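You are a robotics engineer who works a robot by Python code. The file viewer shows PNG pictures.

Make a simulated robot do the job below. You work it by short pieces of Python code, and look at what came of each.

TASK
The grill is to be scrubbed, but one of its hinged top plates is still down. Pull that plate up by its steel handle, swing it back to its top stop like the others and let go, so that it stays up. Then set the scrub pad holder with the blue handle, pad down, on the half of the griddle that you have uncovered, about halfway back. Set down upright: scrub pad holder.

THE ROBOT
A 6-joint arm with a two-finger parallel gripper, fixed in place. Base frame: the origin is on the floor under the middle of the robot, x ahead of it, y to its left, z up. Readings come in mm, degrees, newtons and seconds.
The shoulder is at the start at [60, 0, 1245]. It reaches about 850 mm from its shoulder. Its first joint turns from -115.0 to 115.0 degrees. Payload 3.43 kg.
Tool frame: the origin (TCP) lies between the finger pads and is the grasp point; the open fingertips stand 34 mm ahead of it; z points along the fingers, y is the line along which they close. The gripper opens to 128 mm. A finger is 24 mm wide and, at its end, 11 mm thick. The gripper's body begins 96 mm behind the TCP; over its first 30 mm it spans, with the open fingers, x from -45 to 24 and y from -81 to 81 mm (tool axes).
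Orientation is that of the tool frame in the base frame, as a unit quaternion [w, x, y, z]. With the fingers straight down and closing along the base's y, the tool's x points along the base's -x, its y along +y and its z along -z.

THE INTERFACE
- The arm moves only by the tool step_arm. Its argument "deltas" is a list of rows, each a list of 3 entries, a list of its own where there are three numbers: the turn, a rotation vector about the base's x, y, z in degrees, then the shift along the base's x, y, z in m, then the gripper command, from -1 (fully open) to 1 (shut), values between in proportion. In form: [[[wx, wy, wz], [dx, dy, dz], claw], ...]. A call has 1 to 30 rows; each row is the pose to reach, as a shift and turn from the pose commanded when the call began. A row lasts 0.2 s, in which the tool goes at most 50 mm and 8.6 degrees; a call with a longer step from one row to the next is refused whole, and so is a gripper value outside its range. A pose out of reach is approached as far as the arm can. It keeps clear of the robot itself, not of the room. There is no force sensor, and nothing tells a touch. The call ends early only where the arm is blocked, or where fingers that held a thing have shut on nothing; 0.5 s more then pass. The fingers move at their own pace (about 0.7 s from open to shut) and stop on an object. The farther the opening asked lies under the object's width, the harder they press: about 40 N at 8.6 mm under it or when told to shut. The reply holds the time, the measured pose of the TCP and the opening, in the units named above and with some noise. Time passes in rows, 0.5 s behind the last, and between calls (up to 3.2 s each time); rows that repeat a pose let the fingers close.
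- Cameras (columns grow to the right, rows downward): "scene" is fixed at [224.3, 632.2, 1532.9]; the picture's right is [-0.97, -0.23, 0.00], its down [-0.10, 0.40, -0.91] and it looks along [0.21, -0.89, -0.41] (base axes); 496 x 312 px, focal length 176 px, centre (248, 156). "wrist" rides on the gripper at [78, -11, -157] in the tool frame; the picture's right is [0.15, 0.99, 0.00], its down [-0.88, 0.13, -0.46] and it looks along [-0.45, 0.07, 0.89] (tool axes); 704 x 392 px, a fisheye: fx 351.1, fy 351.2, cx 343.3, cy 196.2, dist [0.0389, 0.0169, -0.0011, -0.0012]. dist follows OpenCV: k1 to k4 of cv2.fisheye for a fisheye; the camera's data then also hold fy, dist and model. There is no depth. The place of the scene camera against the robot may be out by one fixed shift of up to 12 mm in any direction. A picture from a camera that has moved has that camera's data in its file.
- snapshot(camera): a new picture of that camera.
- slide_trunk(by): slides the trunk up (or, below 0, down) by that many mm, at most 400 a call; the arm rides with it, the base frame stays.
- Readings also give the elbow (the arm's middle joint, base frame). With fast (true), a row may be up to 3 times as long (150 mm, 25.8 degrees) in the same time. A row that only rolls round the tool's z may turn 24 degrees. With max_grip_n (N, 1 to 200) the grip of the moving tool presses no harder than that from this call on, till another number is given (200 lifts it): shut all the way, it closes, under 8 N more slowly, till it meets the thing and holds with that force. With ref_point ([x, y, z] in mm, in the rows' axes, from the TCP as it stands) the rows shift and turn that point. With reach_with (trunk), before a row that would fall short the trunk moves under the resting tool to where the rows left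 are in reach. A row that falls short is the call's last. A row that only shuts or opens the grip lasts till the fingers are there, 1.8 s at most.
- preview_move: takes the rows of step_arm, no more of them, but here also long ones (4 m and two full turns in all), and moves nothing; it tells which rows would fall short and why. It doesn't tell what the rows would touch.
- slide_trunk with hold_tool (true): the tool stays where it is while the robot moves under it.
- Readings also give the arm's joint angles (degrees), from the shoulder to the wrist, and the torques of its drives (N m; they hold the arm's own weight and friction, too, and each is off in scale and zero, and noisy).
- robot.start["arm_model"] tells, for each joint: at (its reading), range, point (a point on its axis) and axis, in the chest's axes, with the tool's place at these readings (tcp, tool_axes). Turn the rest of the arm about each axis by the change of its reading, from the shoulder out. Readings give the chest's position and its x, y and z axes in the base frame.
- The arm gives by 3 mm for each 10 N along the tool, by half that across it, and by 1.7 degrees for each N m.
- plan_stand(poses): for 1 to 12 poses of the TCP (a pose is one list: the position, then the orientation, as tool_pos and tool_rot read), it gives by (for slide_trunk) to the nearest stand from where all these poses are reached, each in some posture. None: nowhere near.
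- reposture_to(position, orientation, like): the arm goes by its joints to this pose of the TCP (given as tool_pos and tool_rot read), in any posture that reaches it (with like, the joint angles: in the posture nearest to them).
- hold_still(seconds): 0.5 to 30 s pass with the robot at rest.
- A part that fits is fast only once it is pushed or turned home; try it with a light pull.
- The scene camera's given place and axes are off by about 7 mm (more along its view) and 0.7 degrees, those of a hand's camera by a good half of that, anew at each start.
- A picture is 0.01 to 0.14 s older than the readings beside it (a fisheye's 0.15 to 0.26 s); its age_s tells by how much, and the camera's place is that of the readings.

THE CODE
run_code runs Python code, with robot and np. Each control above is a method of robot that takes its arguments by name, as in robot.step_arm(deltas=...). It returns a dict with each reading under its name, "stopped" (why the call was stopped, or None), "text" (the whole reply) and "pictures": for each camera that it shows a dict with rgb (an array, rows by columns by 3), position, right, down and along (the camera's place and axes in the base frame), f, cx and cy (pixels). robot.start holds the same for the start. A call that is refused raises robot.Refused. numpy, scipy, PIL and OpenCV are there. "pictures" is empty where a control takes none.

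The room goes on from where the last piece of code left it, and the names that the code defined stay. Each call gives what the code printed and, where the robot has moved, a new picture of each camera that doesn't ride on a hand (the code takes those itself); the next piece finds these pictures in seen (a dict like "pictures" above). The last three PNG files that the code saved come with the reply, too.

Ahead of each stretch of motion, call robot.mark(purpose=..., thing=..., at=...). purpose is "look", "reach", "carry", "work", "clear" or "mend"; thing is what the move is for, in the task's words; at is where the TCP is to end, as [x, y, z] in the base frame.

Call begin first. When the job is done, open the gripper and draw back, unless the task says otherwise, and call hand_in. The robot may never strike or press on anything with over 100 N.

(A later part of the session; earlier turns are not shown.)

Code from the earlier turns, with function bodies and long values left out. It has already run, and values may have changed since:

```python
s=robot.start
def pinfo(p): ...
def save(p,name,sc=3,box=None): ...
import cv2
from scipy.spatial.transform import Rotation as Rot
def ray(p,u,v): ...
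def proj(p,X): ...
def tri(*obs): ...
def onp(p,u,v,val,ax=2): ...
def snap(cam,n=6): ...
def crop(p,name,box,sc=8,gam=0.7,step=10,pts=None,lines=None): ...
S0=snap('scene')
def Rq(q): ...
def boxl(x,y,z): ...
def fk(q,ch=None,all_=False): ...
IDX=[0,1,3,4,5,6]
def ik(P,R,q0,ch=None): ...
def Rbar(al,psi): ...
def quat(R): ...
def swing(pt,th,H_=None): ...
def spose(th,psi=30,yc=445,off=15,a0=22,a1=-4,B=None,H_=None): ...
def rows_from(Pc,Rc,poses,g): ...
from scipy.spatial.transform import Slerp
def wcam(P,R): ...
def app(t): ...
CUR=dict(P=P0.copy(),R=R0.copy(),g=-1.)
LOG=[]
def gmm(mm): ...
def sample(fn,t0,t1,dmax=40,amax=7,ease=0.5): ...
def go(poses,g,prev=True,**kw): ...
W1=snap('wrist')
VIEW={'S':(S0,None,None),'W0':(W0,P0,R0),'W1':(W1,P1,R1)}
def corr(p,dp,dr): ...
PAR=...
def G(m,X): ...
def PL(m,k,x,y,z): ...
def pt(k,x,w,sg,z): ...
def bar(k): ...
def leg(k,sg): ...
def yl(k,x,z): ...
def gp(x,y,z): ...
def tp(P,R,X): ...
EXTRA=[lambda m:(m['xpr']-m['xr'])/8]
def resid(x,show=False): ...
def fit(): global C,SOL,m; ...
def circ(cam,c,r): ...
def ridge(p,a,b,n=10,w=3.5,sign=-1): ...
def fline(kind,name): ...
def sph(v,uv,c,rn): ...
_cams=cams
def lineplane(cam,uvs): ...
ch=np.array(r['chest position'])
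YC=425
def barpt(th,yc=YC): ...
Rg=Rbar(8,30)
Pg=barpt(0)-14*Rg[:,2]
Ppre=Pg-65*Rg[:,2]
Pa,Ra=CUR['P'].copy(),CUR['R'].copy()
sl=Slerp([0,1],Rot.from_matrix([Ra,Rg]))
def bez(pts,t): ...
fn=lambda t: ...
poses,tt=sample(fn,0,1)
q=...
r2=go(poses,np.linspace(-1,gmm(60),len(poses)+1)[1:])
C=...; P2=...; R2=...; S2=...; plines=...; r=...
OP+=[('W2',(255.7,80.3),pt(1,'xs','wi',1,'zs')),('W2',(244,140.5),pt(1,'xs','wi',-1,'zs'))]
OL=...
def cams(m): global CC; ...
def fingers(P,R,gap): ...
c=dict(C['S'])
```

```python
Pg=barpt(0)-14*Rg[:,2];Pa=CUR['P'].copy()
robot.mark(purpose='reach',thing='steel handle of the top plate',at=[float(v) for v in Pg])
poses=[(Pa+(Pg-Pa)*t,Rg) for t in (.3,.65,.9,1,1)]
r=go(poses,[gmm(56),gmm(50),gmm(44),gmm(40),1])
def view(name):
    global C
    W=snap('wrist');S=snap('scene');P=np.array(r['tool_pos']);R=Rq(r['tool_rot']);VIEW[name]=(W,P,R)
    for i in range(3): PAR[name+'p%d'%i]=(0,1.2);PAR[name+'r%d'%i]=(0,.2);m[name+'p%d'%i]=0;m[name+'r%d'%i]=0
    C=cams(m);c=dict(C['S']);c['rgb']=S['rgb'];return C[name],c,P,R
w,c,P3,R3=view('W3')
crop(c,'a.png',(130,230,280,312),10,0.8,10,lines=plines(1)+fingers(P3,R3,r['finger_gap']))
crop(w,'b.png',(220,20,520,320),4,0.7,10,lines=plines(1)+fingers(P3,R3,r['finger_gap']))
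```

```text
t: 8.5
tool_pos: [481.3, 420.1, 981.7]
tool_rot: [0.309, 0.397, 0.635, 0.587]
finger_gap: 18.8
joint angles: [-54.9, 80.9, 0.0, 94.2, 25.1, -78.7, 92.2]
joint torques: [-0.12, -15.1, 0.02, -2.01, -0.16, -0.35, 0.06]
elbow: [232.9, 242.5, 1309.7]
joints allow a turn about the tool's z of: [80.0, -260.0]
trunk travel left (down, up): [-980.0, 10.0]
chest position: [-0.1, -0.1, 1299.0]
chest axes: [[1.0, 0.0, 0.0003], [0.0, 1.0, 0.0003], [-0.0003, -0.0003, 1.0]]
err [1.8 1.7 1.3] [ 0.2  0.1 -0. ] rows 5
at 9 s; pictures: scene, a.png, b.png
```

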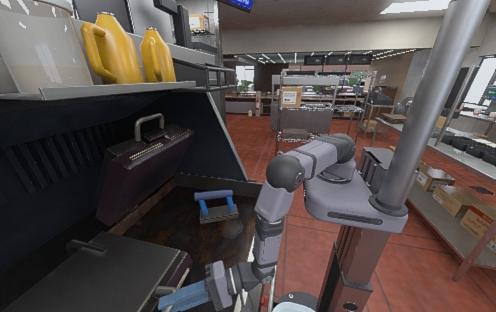

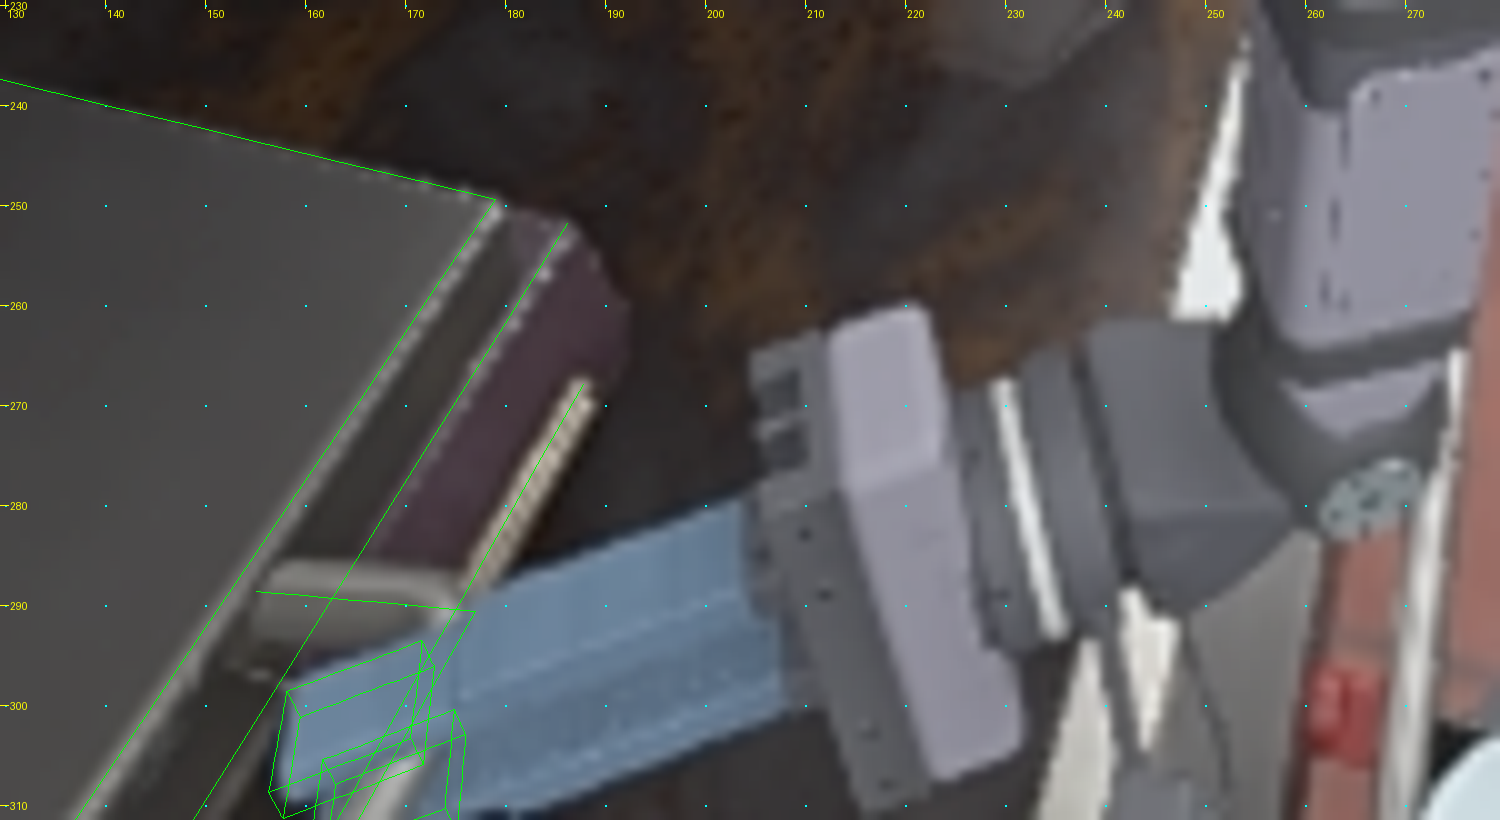

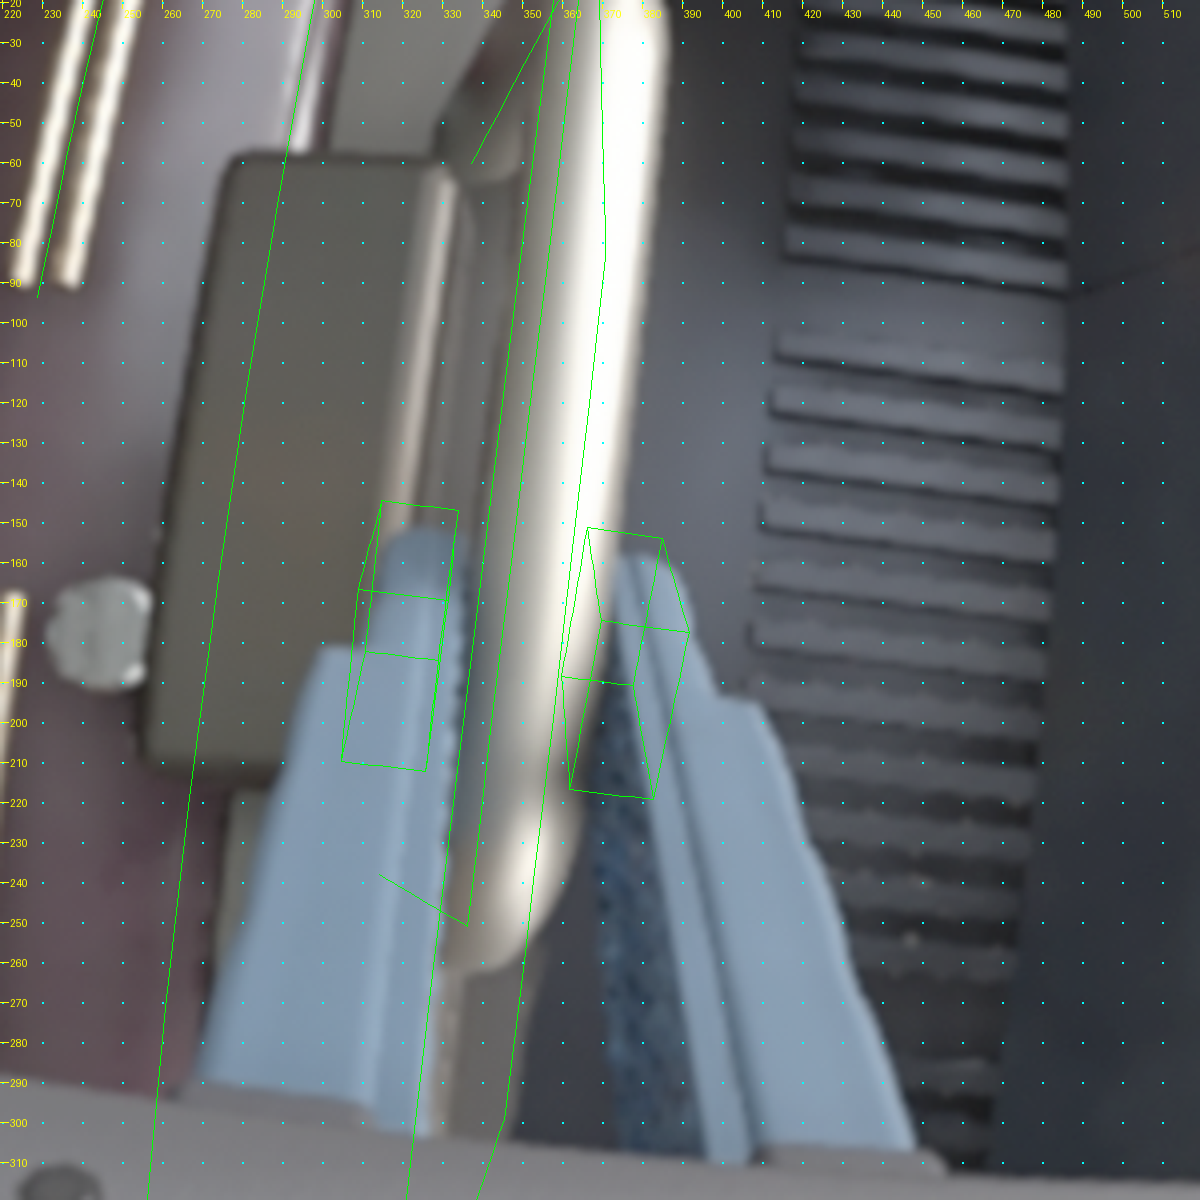

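```python
def sw(th):
    R=Rbar(8-10*th/56,30);return barpt(th)-(14+4*th/56)*R[:,2]+np.array([0,0,1.5]),R
robot.mark(purpose='work',thing='top plate, by its steel handle',at=[float(v) for v in sw(55.8)[0]])
poses,tt=sample(sw,0,34,dmax=30,ease=0.7)
r=go(poses,1)
w,c,P4,R4=view('W4');m['t4']=34
crop(c,'a.png',(20,130,280,312),5,0.8,10,lines=plines('t4')+fingers(P4,R4,r['finger_gap']))
crop(w,'b.png',(120,0,520,320),3.6,0.7,10,lines=plines('t4')+fingers(P4,R4,r['finger_gap']))
```

```text
t: 11.9
tool_pos: [628.4, 419.3, 1258.6]
tool_rot: [0.336, 0.371, 0.622, 0.602]
finger_gap: 18.8
joint angles: [-39.8, 45.5, 0.0, 95.0, 13.1, -48.5, 83.3]
joint torques: [4.17, -23.44, -0.08, -9.49, 0.21, -3.59, -0.35]
elbow: [241.9, 151.8, 1480.6]
joints allow a turn about the tool's z of: [90.0, -250.0]
trunk travel left (down, up): [-980.0, 10.0]
chest position: [1.9, 1.6, 1299.1]
chest axes: [[1.0, 0.0, -0.0007], [0.0, 1.0, -0.0014], [0.0007, 0.0014, 1.0]]
err [-1.9  2.7 -1.8] [ 0.   1.3 -0. ] rows 15
at 12 s; pictures: scene, a.png, b.png
```

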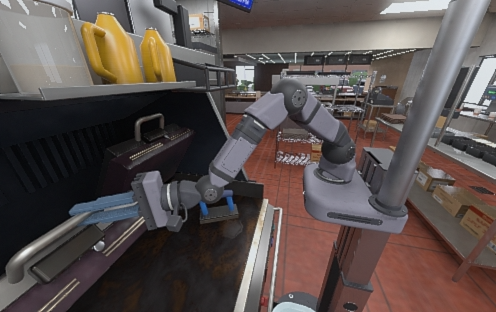

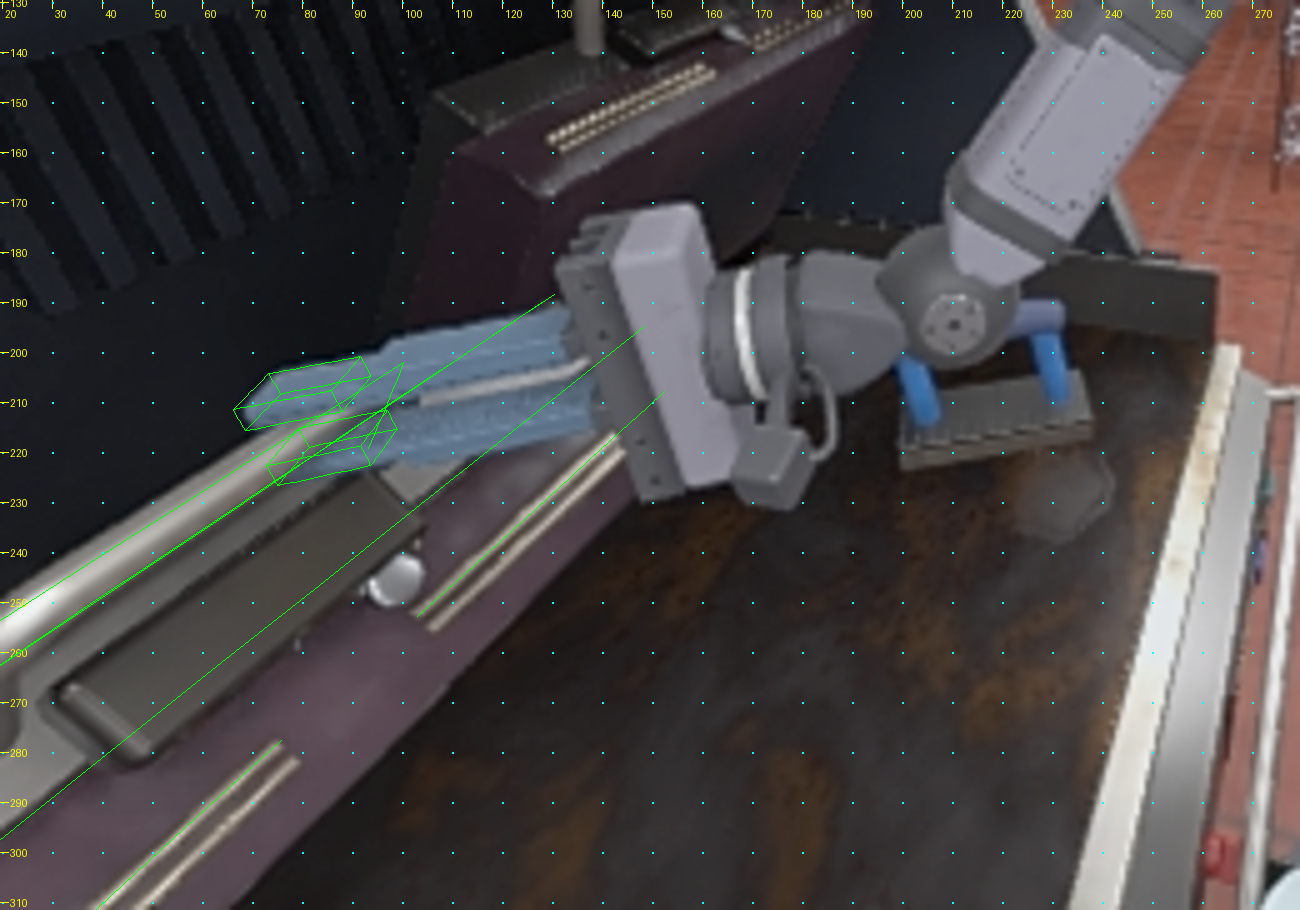

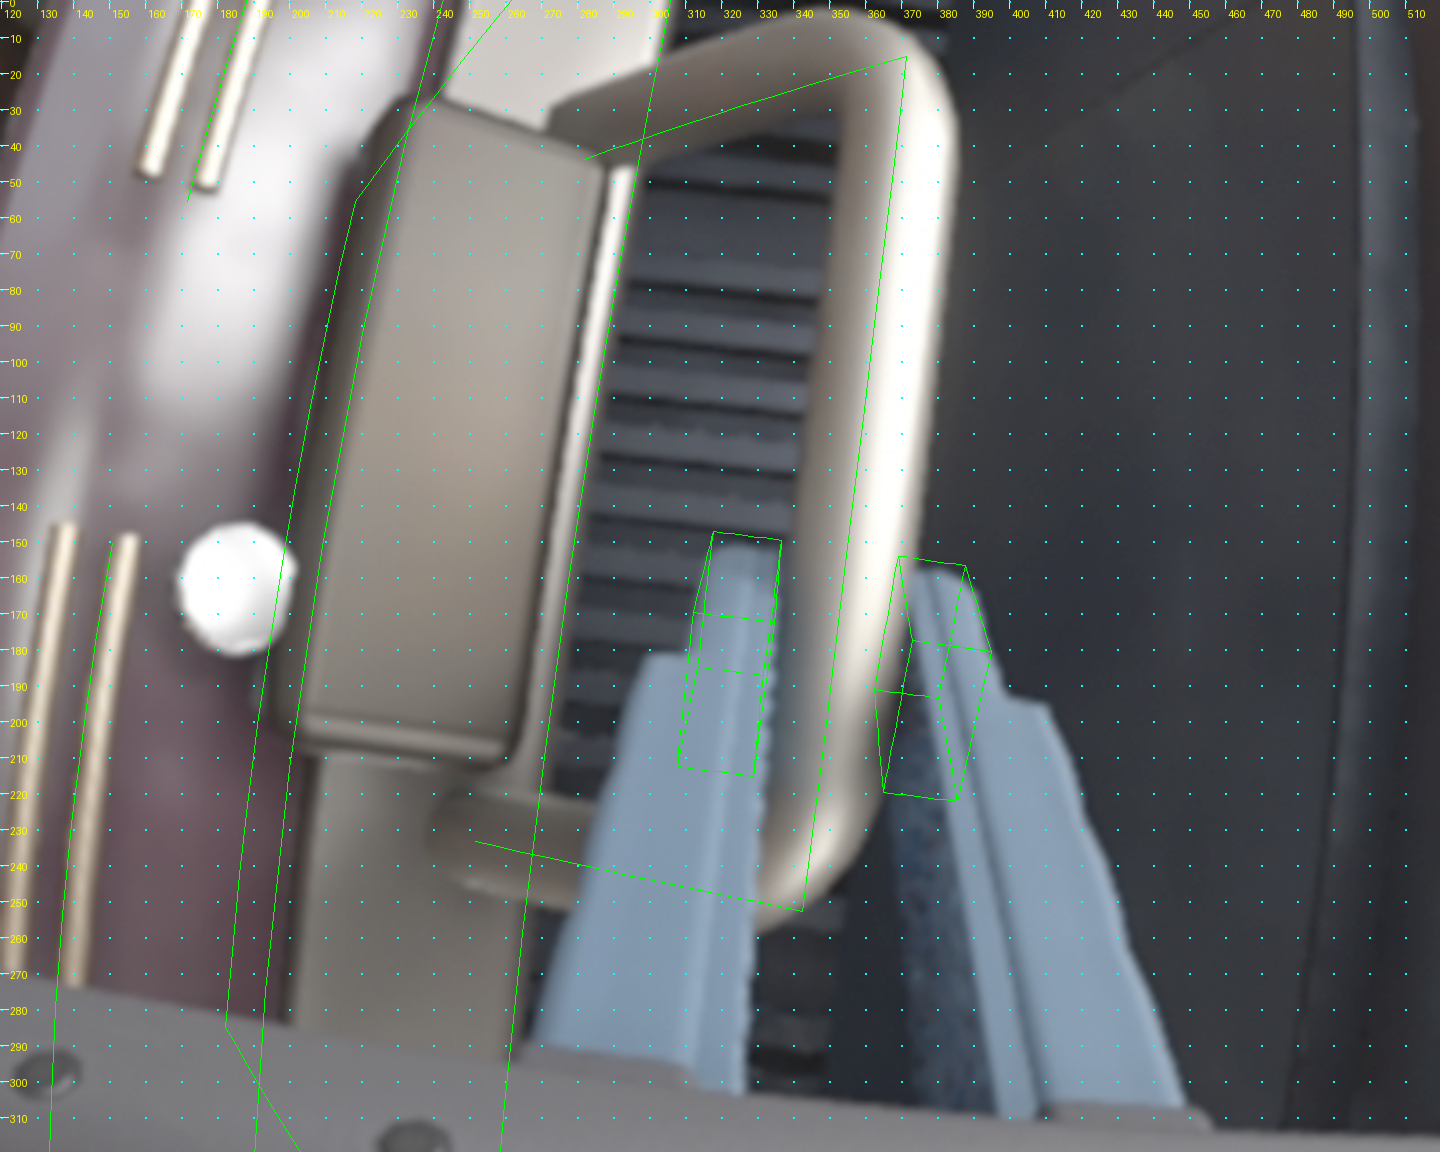

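```python
PAR['t4']=(34,3)
OP+=[('W3',(230.5,90.5),pt(1,'xs','wi',1,'zs')),
('W4',(169,50.7),pt('t4','xs','wi',1,'zs')),('W4',(146.5,146.5),pt('t4','xs','wi',-1,'zs')),('S',(104,254),pt('t4','xs','wi',-1,'zs')),('S',(77,279.7),pt('t4','xs','wi',1,'zs'))]
OL+=[('W4',(366.8,60),bar('t4')),('W4',(358,135),bar('t4')),('W4',(300,31),leg('t4',1)),('W4',(335,19),leg('t4',1)),('W4',(275,237),leg('t4',-1)),('S',(30,250.5),bar('t4')),('S',(65,225.7),bar('t4')),('W3',(365.5,70),bar(1)),('W3',(358,135),bar(1))]
def inplane(k,P,R): return lambda m:((PL(m,k,m['xb'],YC-m['yc'],m['zb'])-P)@R[:,1])/1.0
EXTRA+=[inplane(1,P3,R3),inplane('t4',P4,R4)]
fit()
for k,P,R in ((1,P3,R3),('t4',P4,R4)):
    a,b=bar(k)(m);a=R.T@(a-P);b=R.T@(b-P);X=a+(b-a)*(-a[0]/(b[0]-a[0]));print('bar in tool',X,P+R@X)
# gravity model
free=[(s['joint angles'],s['joint torques']),([-83.3,-5.4,0,82,0,103.3,83.3],[0.56,-6.01,0.1,-6.58,0.04,0.07,0.02])]+[(l['joint angles'],l['joint torques']) for l in LOG[:2]]
def gbasis(q):
    P,R,pts,ax=fk(np.array(q),ch,True);B=np.zeros((7,3))
    for j,(c_,last) in enumerate([(pts[3],1),(pts[5],4),(P,6)]):
        for i in range(last+1): B[i,j]=ax[i]@np.cross((c_-pts[i])/1000,[0,0,9.81])
    return B
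def gfit():
    global GM
    A=np.vstack([gbasis(q)[IDX] for q,t in free]);b=np.concatenate([np.array(t)[IDX] for q,t in free]);GM=np.linalg.lstsq(A,b,rcond=None)[0];print(GM,(A@GM-b).reshape(-1,6))
def force(r):
    q=np.array(r['joint angles']);t=(np.array(r['joint torques'])-gbasis(q)@GM)[IDX];P,R,pts,ax=fk(q,ch,True)
    J=np.array([np.r_[np.cross(ax[i],(P+15*R[:,2]-pts[i])/1000),ax[i][1]] for i in IDX]);Wt=np.array([2,1,2,8,8,10.])
    x=np.linalg.lstsq(J*Wt[:,None],t*Wt,rcond=None)[0];print('force by robot',x[:3],'My',round(x[3],2),'res',J@x-t)
gfit();force(LOG[2]);force(r)
```

```text
W1 (269.5, 241.7) [-0.2  1.5]
S (173, 123) [ 1.2 -0.5]
W0 (498, 186.5) [0.3 2.1]
W1 (268, 30.5) [-1.  -1.3]
W1 (278, 42.5) [-1.3 -0.2]
W1 (242.5, 141) [1.4 0.1]
W2 (255.7, 80.3) [-1.3 -0.1]
W3 (230.5, 90.5) [1.3 0.3]
L W0 (380, 266.5) 1.2008595504114843
L W1 (311, 205) -1.0983619689502082
L W2 (361, 55) -1.1348848377763916
gam=-0.17±0.1, yc=462.58±0.8, yc2=-4.27±2.4, yc3=1151.03±7.9, dx3=12.24±7.5, dz3=-1.32±1.8, th=55.76±0.4, Hx=1023.15±4.2, Hz=870.59±2.9, xh=568.46±1.6, zh=967.76±1.1, wh=195.87±1.0, xr=917.06±3.4, xp=566.75±1.8, zp=917.02±1.4, wp=226.38±1.2, xpr=916.36±5.2, xs=546.57±1.6, zs=877.55±1.3, ws=193.67±1.1, wi=29.55±0.3, xb=489.68±1.3, zb=980.64±0.8, wl=72.27±0.5, zl=954.00±1.6, zg=843.78±4.4, xl=348.90±1.8, xf=319.84±2.1, y0=-252.65±4.3, y1=711.00±3.4, xk=962.81±5.4, rx=264.18±2.0, ry=241.51±3.1, rz=752.16±8.4, lx=264.23±18.8, ly=476.52±20.2, lz=789.70±95.1, sp0=-1.99±1.0, sr0=0.30±0.1, wp0=-0.49±0.9, wr0=0.42±0.2, sp1=4.66±1.1, sr1=-0.33±0.1, wp1=-0.45±0.9, wr1=-0.80±0.2, sp2=3.32±1.0, sr2=-0.11±0.1, wp2=0.33±1.0, wr2=0.25±0.1, fa=573.36±2.9, fb=727.51±3.1, fc=1486.17±4.7, fd=1641.18±5.2, fe=-1101.30±5.0, ff=-945.24±4.4, fg=163.50±3.4, fh=319.17±3.1, fi=-441.07±4.5,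 rs=51.50±0.7, rw=35.06±0.9, W0p0=0.04±1.0, W0r0=-0.10±0.2, W0p1=-0.84±1.1, W0r1=-0.06±0.1, W0p2=-0.46±1.1, W0r2=0.21±0.1, W1p0=0.54±0.9, W1r0=0.68±0.2, W1p1=0.16±1.0, W1r1=-0.10±0.1, W1p2=0.28±0.9, W1r2=-0.17±0.1, W2p0=1.51±1.0, W2r0=0.02±0.2, W2p1=0.28±1.0, W2r1=0.02±0.2, W2p2=-1.08±1.2, W2r2=0.06±0.2, W3p0=-1.64±1.0, W3r0=-0.07±0.2, W3p1=0.06±1.0, W3r1=0.01±0.2, W3p2=1.38±1.3, W3r2=-0.02±0.2, W4p0=-0.59±0.9, W4r0=-0.05±0.2, W4p1=0.22±0.9, W4r1=-0.08±0.2, W4p2=0.02±1.0, W4r2=0.04±0.2, t4=33.61±0.2
bar low [490.3 462.9 980.6] bar up [ 814.6  461.9 1373.5]
bar in tool [ 0.   0.2 10.4] [490.2 425.3 980.6]
bar in tool [ 0.  -0.4 13.8] [ 640.4  426.2 1257.6]
[2.7 1.6 0.6] [[-0.4 -0.1  0.2 -0.   0.  -0. ]
 [-0.6 -0.6  0.3 -0.  -0.1 -0. ]
 [ 0.1  0.3  0.  -0.  -0.1 -0. ]
 [-0.1 -0.   0.1  0.1 -0.2 -0.1]]
force by robot [ 1.2  1.4 -4.1] My 0.12 res [ 0.  -0.1  0.  -0.   0.  -0. ]
force by robot [ 4.9 -2.7  5. ] My -0.73 res [-0.6  1.5 -0.2  0.1 -0.  -0. ]
at 12 s; pictures: none, as the robot has not moved
```

```python
Pa=CUR['P'].copy();al0=8-10*34/56;TH1=55.8
def sw2_(th):
    u=(th-34)/(TH1-34);R=Rbar(al0+(-4.5-al0)*min(u,1),30);return barpt(th)-(14+7*min(u,1))*R[:,2]+np.array([0,0,1.0]),R
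d0=Pa-sw2_(34)[0];print(d0)
def sw2(th):
    P,R=sw2_(th);return P+d0*max(0,1-(th-34)/15),R
poses,tt=sample(sw2,34,TH1,dmax=20,ease=0.85)
q=np.array(r['joint angles'])
for (P,R),t in zip(poses,tt):
    q,e=ik(P,R,q,ch);print(round(t,1),P,q,round(e,1),round(np.linalg.norm(P-251*R[:,2]-ch-[60,0,0]),1))
robot.mark(purpose='work',thing='top plate, by its steel handle',at=[float(v) for v in poses[-1][0]])
r2=go(poses,1)
if r2:
    r=r2;force(r);w,c,P5,R5=view('W5')
    crop(c,'a.png',(0,90,210,260),6,0.7,10,lines=plines('th')+plines(2)+fingers(P5,R5,r['finger_gap']))
    crop(w,'b.png',(100,0,520,320),3.5,0.7,10,lines=plines('th')+fingers(P5,R5,r['finger_gap']))
```

```text
[-0.6 -1.2 -1.2]
34.5 [ 633.2  416.6 1263.4] [-39.2  46.    0.   94.1  12.2 -49.2  83.1] 0.0 459.9
35.3 [ 639.1  416.5 1269.1] [-38.8  46.    0.   92.9  11.8 -48.1  83. ] 0.0 464.1
36.6 [ 647.5  416.4 1277.1] [-38.1  46.1   0.   91.1  11.2 -46.7  83. ] 0.0 470.2
38.1 [ 658.1  416.2 1286.7] [-37.3  46.3   0.   88.6  10.4 -44.8  83. ] 0.0 478.3
39.9 [ 670.6  416.1 1297.3] [-36.4  46.9   0.   85.5   9.5 -42.6  83.1] 0.0 488.1
41.8 [ 684.7  415.9 1308.5] [-35.5  47.7   0.   81.7   8.5 -40.1  83.3] 0.0 499.5
43.8 [ 699.9  415.7 1319.7] [-34.4  49.    0.   77.4   7.3 -37.4  83.6] 0.0 512.1
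45.9 [ 715.8  415.4 1330.5] [-33.4  50.6   0.   72.4   6.1 -34.5  84.1] 0.0 525.5
47.9 [ 731.8  415.2 1340.6] [-32.5  52.7   0.   66.8   4.7 -31.5  84.8] 0.0 539.3
49.9 [ 747.4  415.  1349.6] [-31.6  55.1   0.   60.8   3.3 -28.3  85.7] 0.0 552.9
51.6 [ 762.   414.6 1357.2] [-30.8  57.9   0.   54.4   1.7 -25.1  86.8] 0.0 565.7
53.2 [ 774.8  414.3 1363.5] [-30.1  60.9   0.   47.7   0.1 -21.8  88.1] 0.0 577.1
54.5 [ 785.3  414.1 1368.3] [-29.5  64.    0.   41.1  -1.6 -18.6  89.5] 0.0 586.4
55.3 [ 792.8  414.  1371.6] [-29.2  66.8   0.   35.1  -3.3 -15.8  91.1] 0.0 593.1
55.8 [ 796.7  413.9 1373.2] [-29.   68.7   0.   31.3  -4.6 -13.9  92.3] 0.0 596.6
t: 15.3
tool_pos: [797.9, 419.6, 1369.2]
tool_rot: [0.368, 0.337, 0.605, 0.621]
finger_gap: 18.8
joint angles: [-29.2, 69.4, 0.0, 29.3, -5.6, -11.3, 94.1]
joint torques: [4.55, -29.76, -0.03, -13.11, -0.17, -3.61, -0.23]
elbow: [313.8, 143.3, 1369.7]
joints allow a turn about the tool's z of: [80.0, -260.0]
trunk travel left (down, up): [-980.0, 10.0]
chest position: [2.3, 2.4, 1299.7]
chest axes: [[1.0, 0.0, -0.0016], [0.0, 1.0, -0.0019], [0.0016, 0.0019, 1.0]]
err [ 1.2  5.7 -4. ] [-0.1  1.7  0.2] rows 15
force by robot [ 2.8 -4.3  7. ] My -0.58 res [-0.2  1.   0.4  0.2 -0.1 -0.1]
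at 15 s; pictures: scene, a.png, b.png
```

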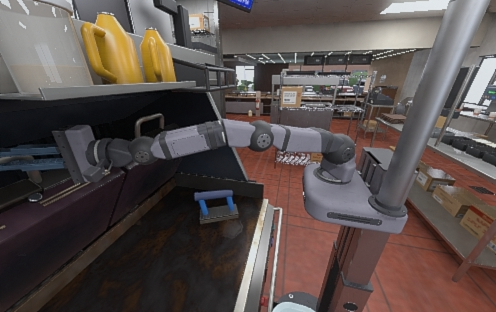

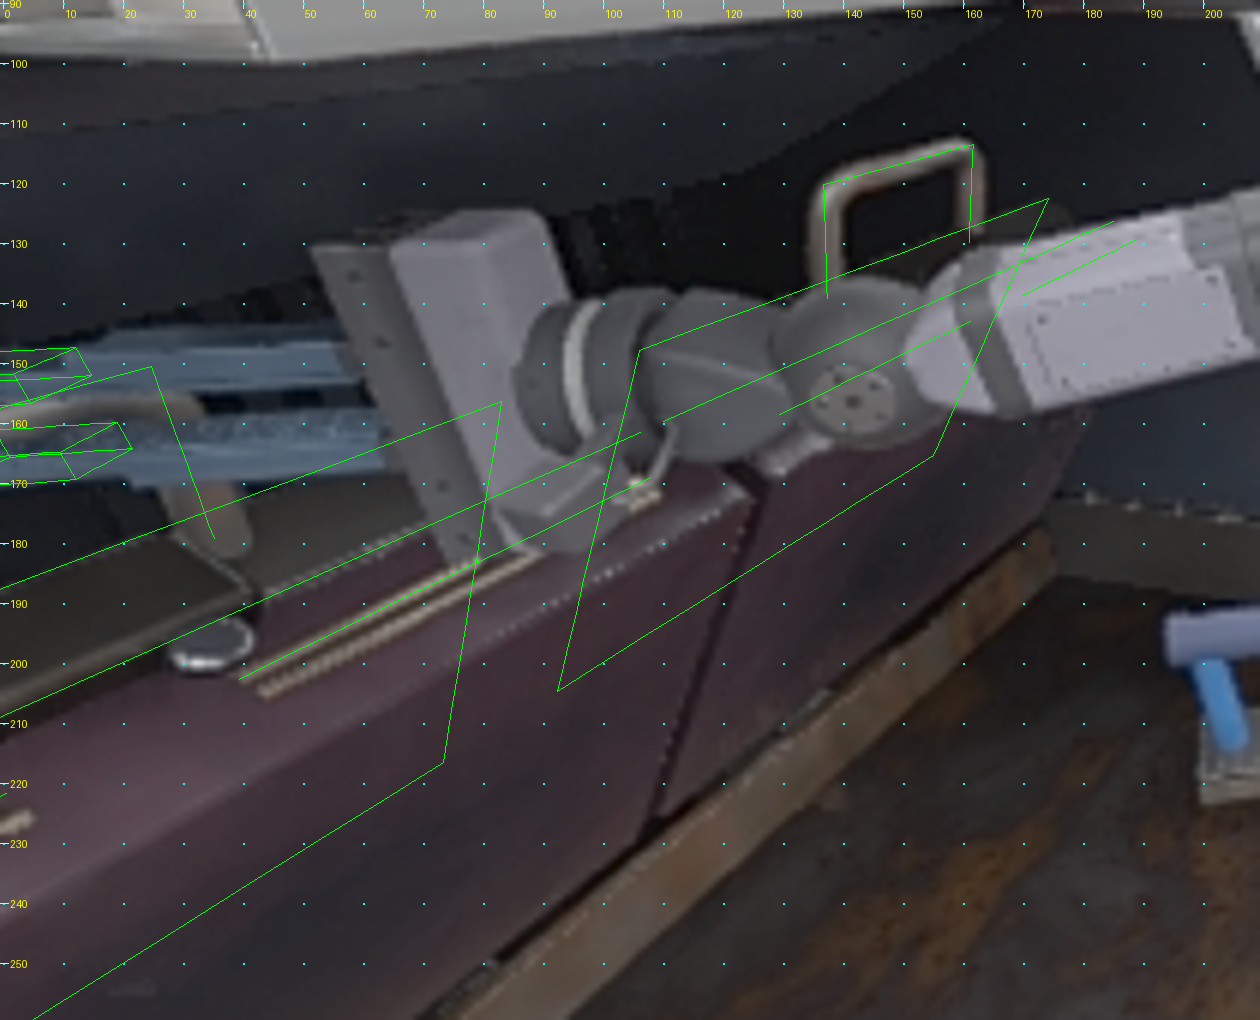

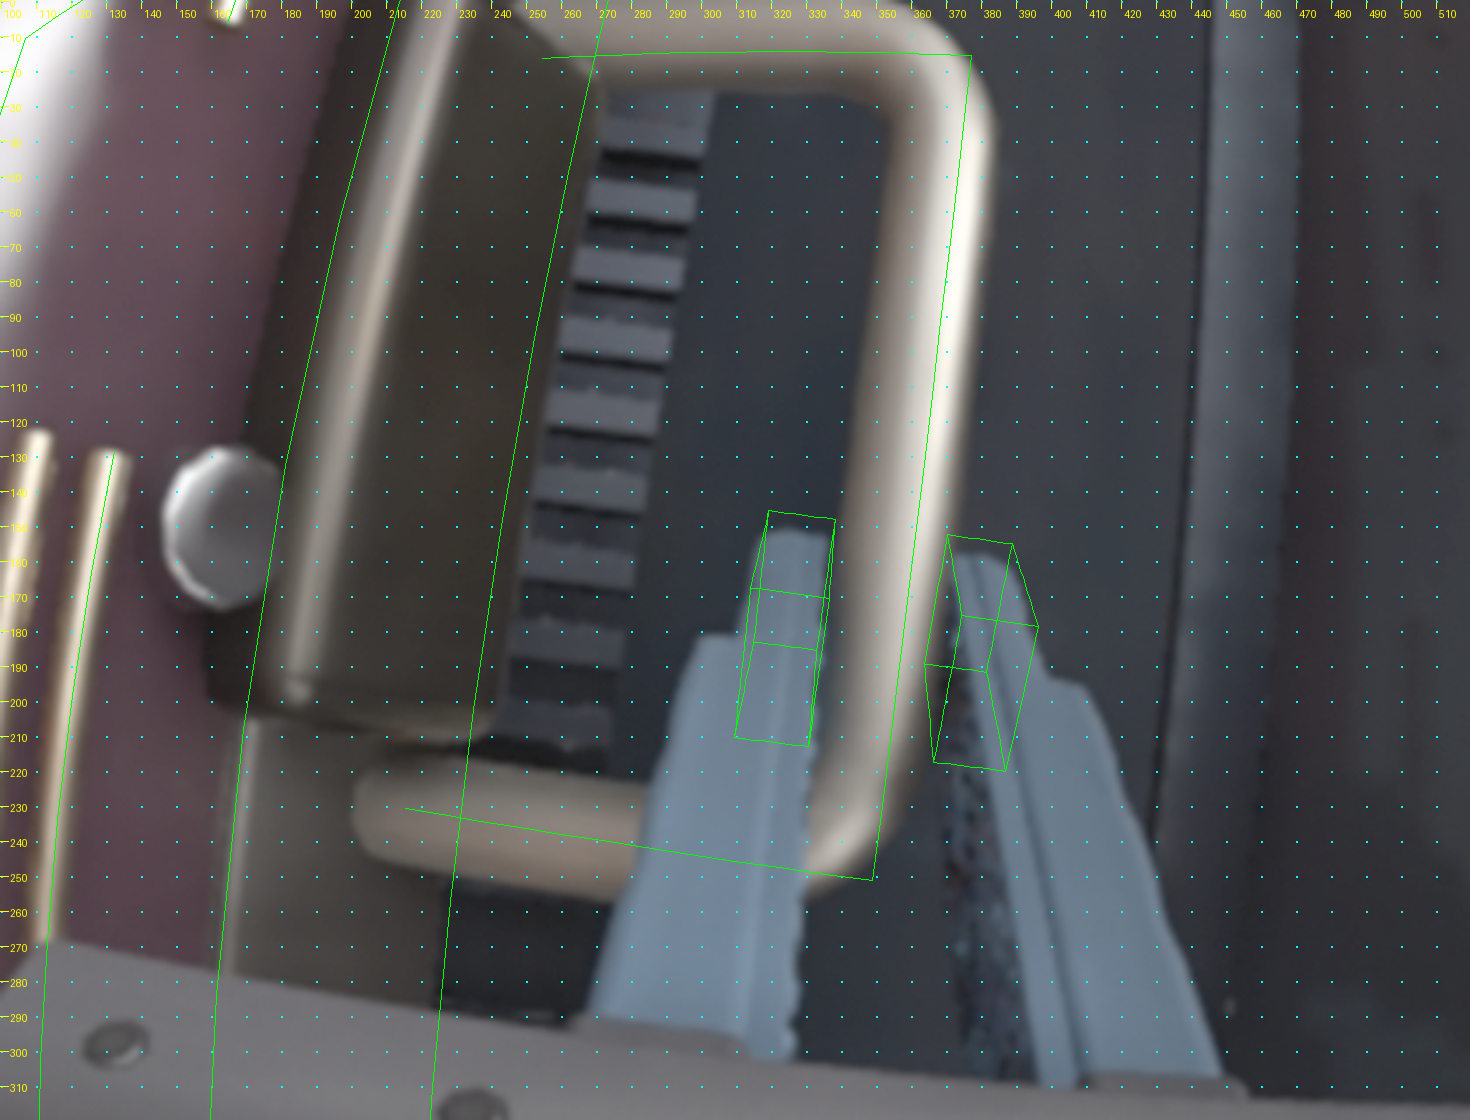

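```python
PAR['t5']=(55.5,3)
OP+=[('W5',(120.7,125.5),pt('t5','xs','wi',-1,'zs')),('S',(40.3,203.7),pt('t5','xs','wi',-1,'zs')),('S',(108,170.3),pt('t5','xs','ws',-1,'zs'))]
OL+=[('W5',(366,60),bar('t5')),('W5',(357.5,135),bar('t5')),('W5',(250,236),leg('t5',-1)),('W5',(275,240),leg('t5',-1))]
EXTRA+=[inplane('t5',P5,R5)]
import io,contextlib
with contextlib.redirect_stdout(io.StringIO()): fit()
print({k:round(m[k],2) for k in ('th','t5','t4','Hx','Hz')})
a,b=bar('t5')(m);a=R5.T@(a-P5);b=R5.T@(b-P5);X=a+(b-a)*(-a[0]/(b[0]-a[0]));print('bar in tool',X,P5+R5@X)
crop(c,'a.png',(60,150,180,260),10,0.55,10)
```

```text
{'th': np.float64(55.88), 't5': np.float64(55.45), 't4': np.float64(33.67), 'Hx': np.float64(1020.51), 'Hz': np.float64(869.24)}
bar in tool [ 0.   0.6 15.8] [ 811.5  427.5 1370.5]
at 15 s; pictures: a.png
```

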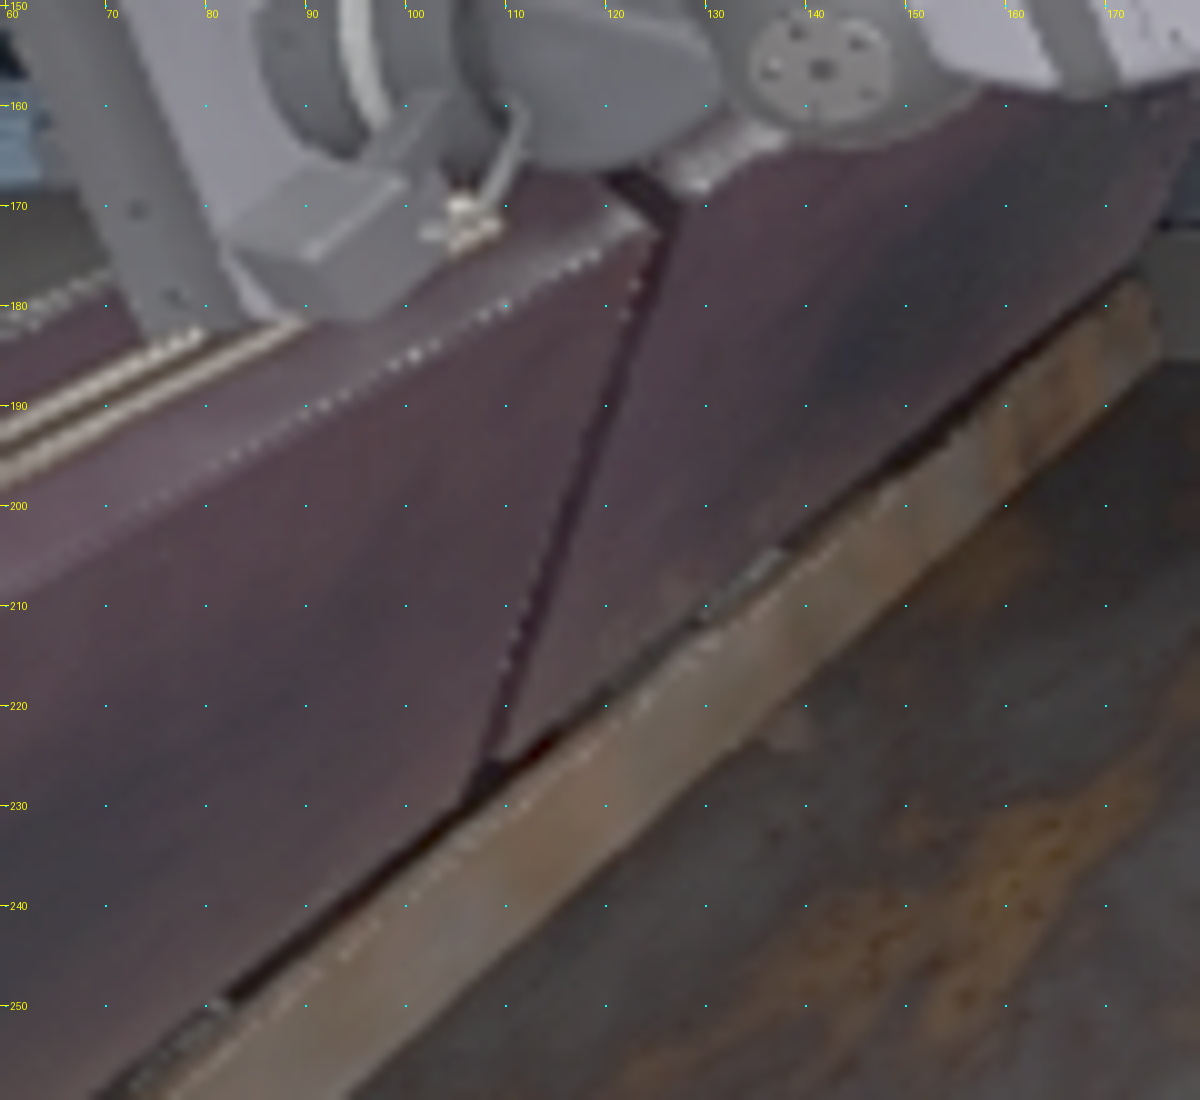

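```python
c5=c
Pa,Ra=CUR['P'].copy(),CUR['R'].copy();d=np.array([5.5,0,1.8])
robot.mark(purpose='work',thing='top plate, by its steel handle',at=[float(v) for v in Pa+d])
r2=go([(Pa+d*t,Ra) for t in (.4,.75,1)],1)
if r2:
    r=r2;force(r);w,c,P6,R6=view('W6');print('moved',P6-P5)
    crop(c,'a.png',(0,90,210,260),6,0.7,10,lines=plines('th')+plines(2))
    g=lambda p:cv2.cvtColor(p['rgb'],cv2.COLOR_RGB2GRAY)
    p0=np.float32([[34,198],[42,204],[3,226]]).reshape(-1,1,2)
    print('flow',(cv2.calcOpticalFlowPyrLK(g(c5),g(c),p0,None,winSize=(13,13))[0]-p0).reshape(-1,2))
    print('expected',proj(c,pt('th','xs','wi',-1,'zs')(m))-proj(c,pt('t5','xs','wi',-1,'zs')(m)))
```

```text
t: 16.1
tool_pos: [800.1, 418.3, 1369.4]
tool_rot: [0.367, 0.335, 0.605, 0.622]
finger_gap: 19.1
joint angles: [-29.0, 73.0, 0.0, 22.3, -9.8, -8.0, 98.3]
joint torques: [6.98, -30.15, 0.12, -15.03, 0.37, -3.35, -0.54]
elbow: [319.0, 141.9, 1352.4]
joints allow a turn about the tool's z of: [80.0, -270.0]
trunk travel left (down, up): [-980.0, 10.0]
chest position: [0.3, 1.5, 1300.0]
chest axes: [[1.0, 0.0, -0.0001], [0.0, 1.0, -0.0017], [0.0001, 0.0017, 1.0]]
err [-2.1  4.4 -5.6] [-0.1  1.6  0.4] rows 3
force by robot [45.6 16.  10.4] My -0.49 res [ 0.4  1.8  1.4 -0.2 -0.3  0.3]
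moved [ 2.2 -1.3  0.2]
flow [[-1.2 -0.5]
 [-1.3 -0.5]
 [-1.3 -1.2]]
expected [-1.4 -0.9]
at 16 s; pictures: scene, a.png
```

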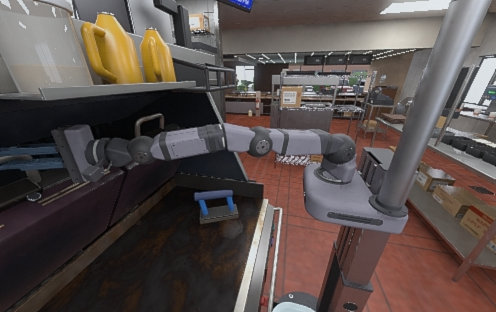

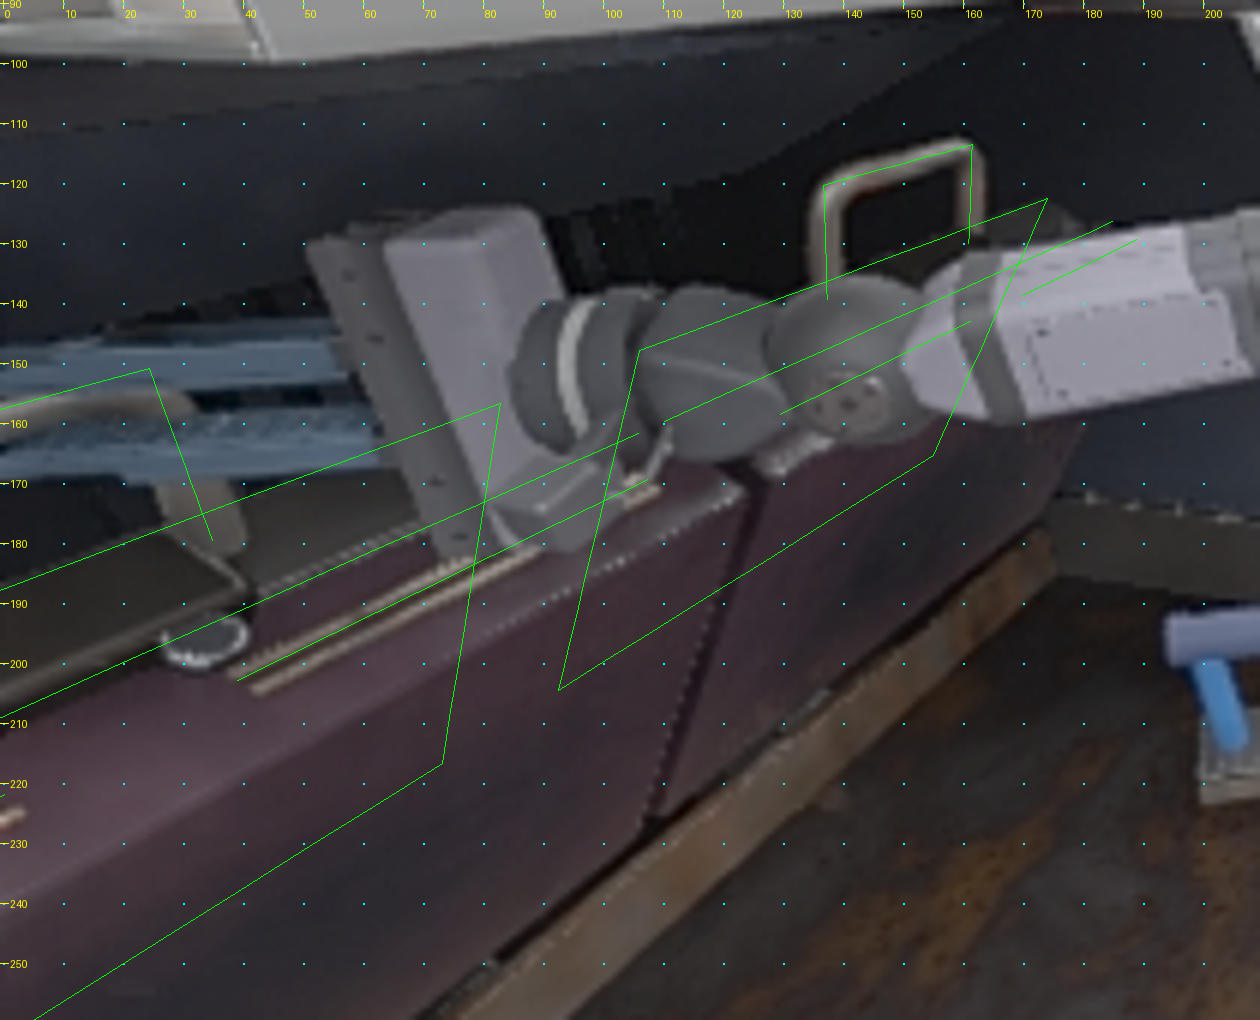

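```python
cS=dict(C['S']);cS['rgb']=np.mean([S0['rgb'],S2['rgb'],c['rgb'],c5['rgb']],0)
crop(cS,'a.png',(185,180,250,230),20,0.7,5)
crop(C['W0'],'b.png',(170,215,245,295),12,0.6,5)
print('zg',m['zg'],m['xl'],m['xk'],m['y0'],m['y1'])
for z in (838,843,848): print(z,[onp(cS,*a,z) for a in [(199.8,223.5),(238,217)]],onp(C['W0'],227.5,257,z))
print(tri((cS,199.8,223.5),(C['W0'],227.5,257)),tri((cS,204.8,212.5),(C['W0'],207,257)))
```

```text
zg 843.6236951946058 348.5087238669503 961.3701125387756 -252.23097633683741 711.0205175742726
838 [array([630.5,  24.2, 838. ]), array([452.3, -66.8, 838. ])] [635.7  25.8 838. ]
843 [array([627.6,  28.6, 843. ]), array([450.7, -61.7, 843. ])] [631.6  27.5 843. ]
848 [array([624.7,  33. , 848. ]), array([449. , -56.7, 848. ])] [627.6  29.1 848. ]
(array([628.3,  28.9, 844.8]), [1.6, 1.6]) (array([622.7, -24.6, 869. ]), [0.7, 0.7])
at 16 s; pictures: a.png, b.png
```

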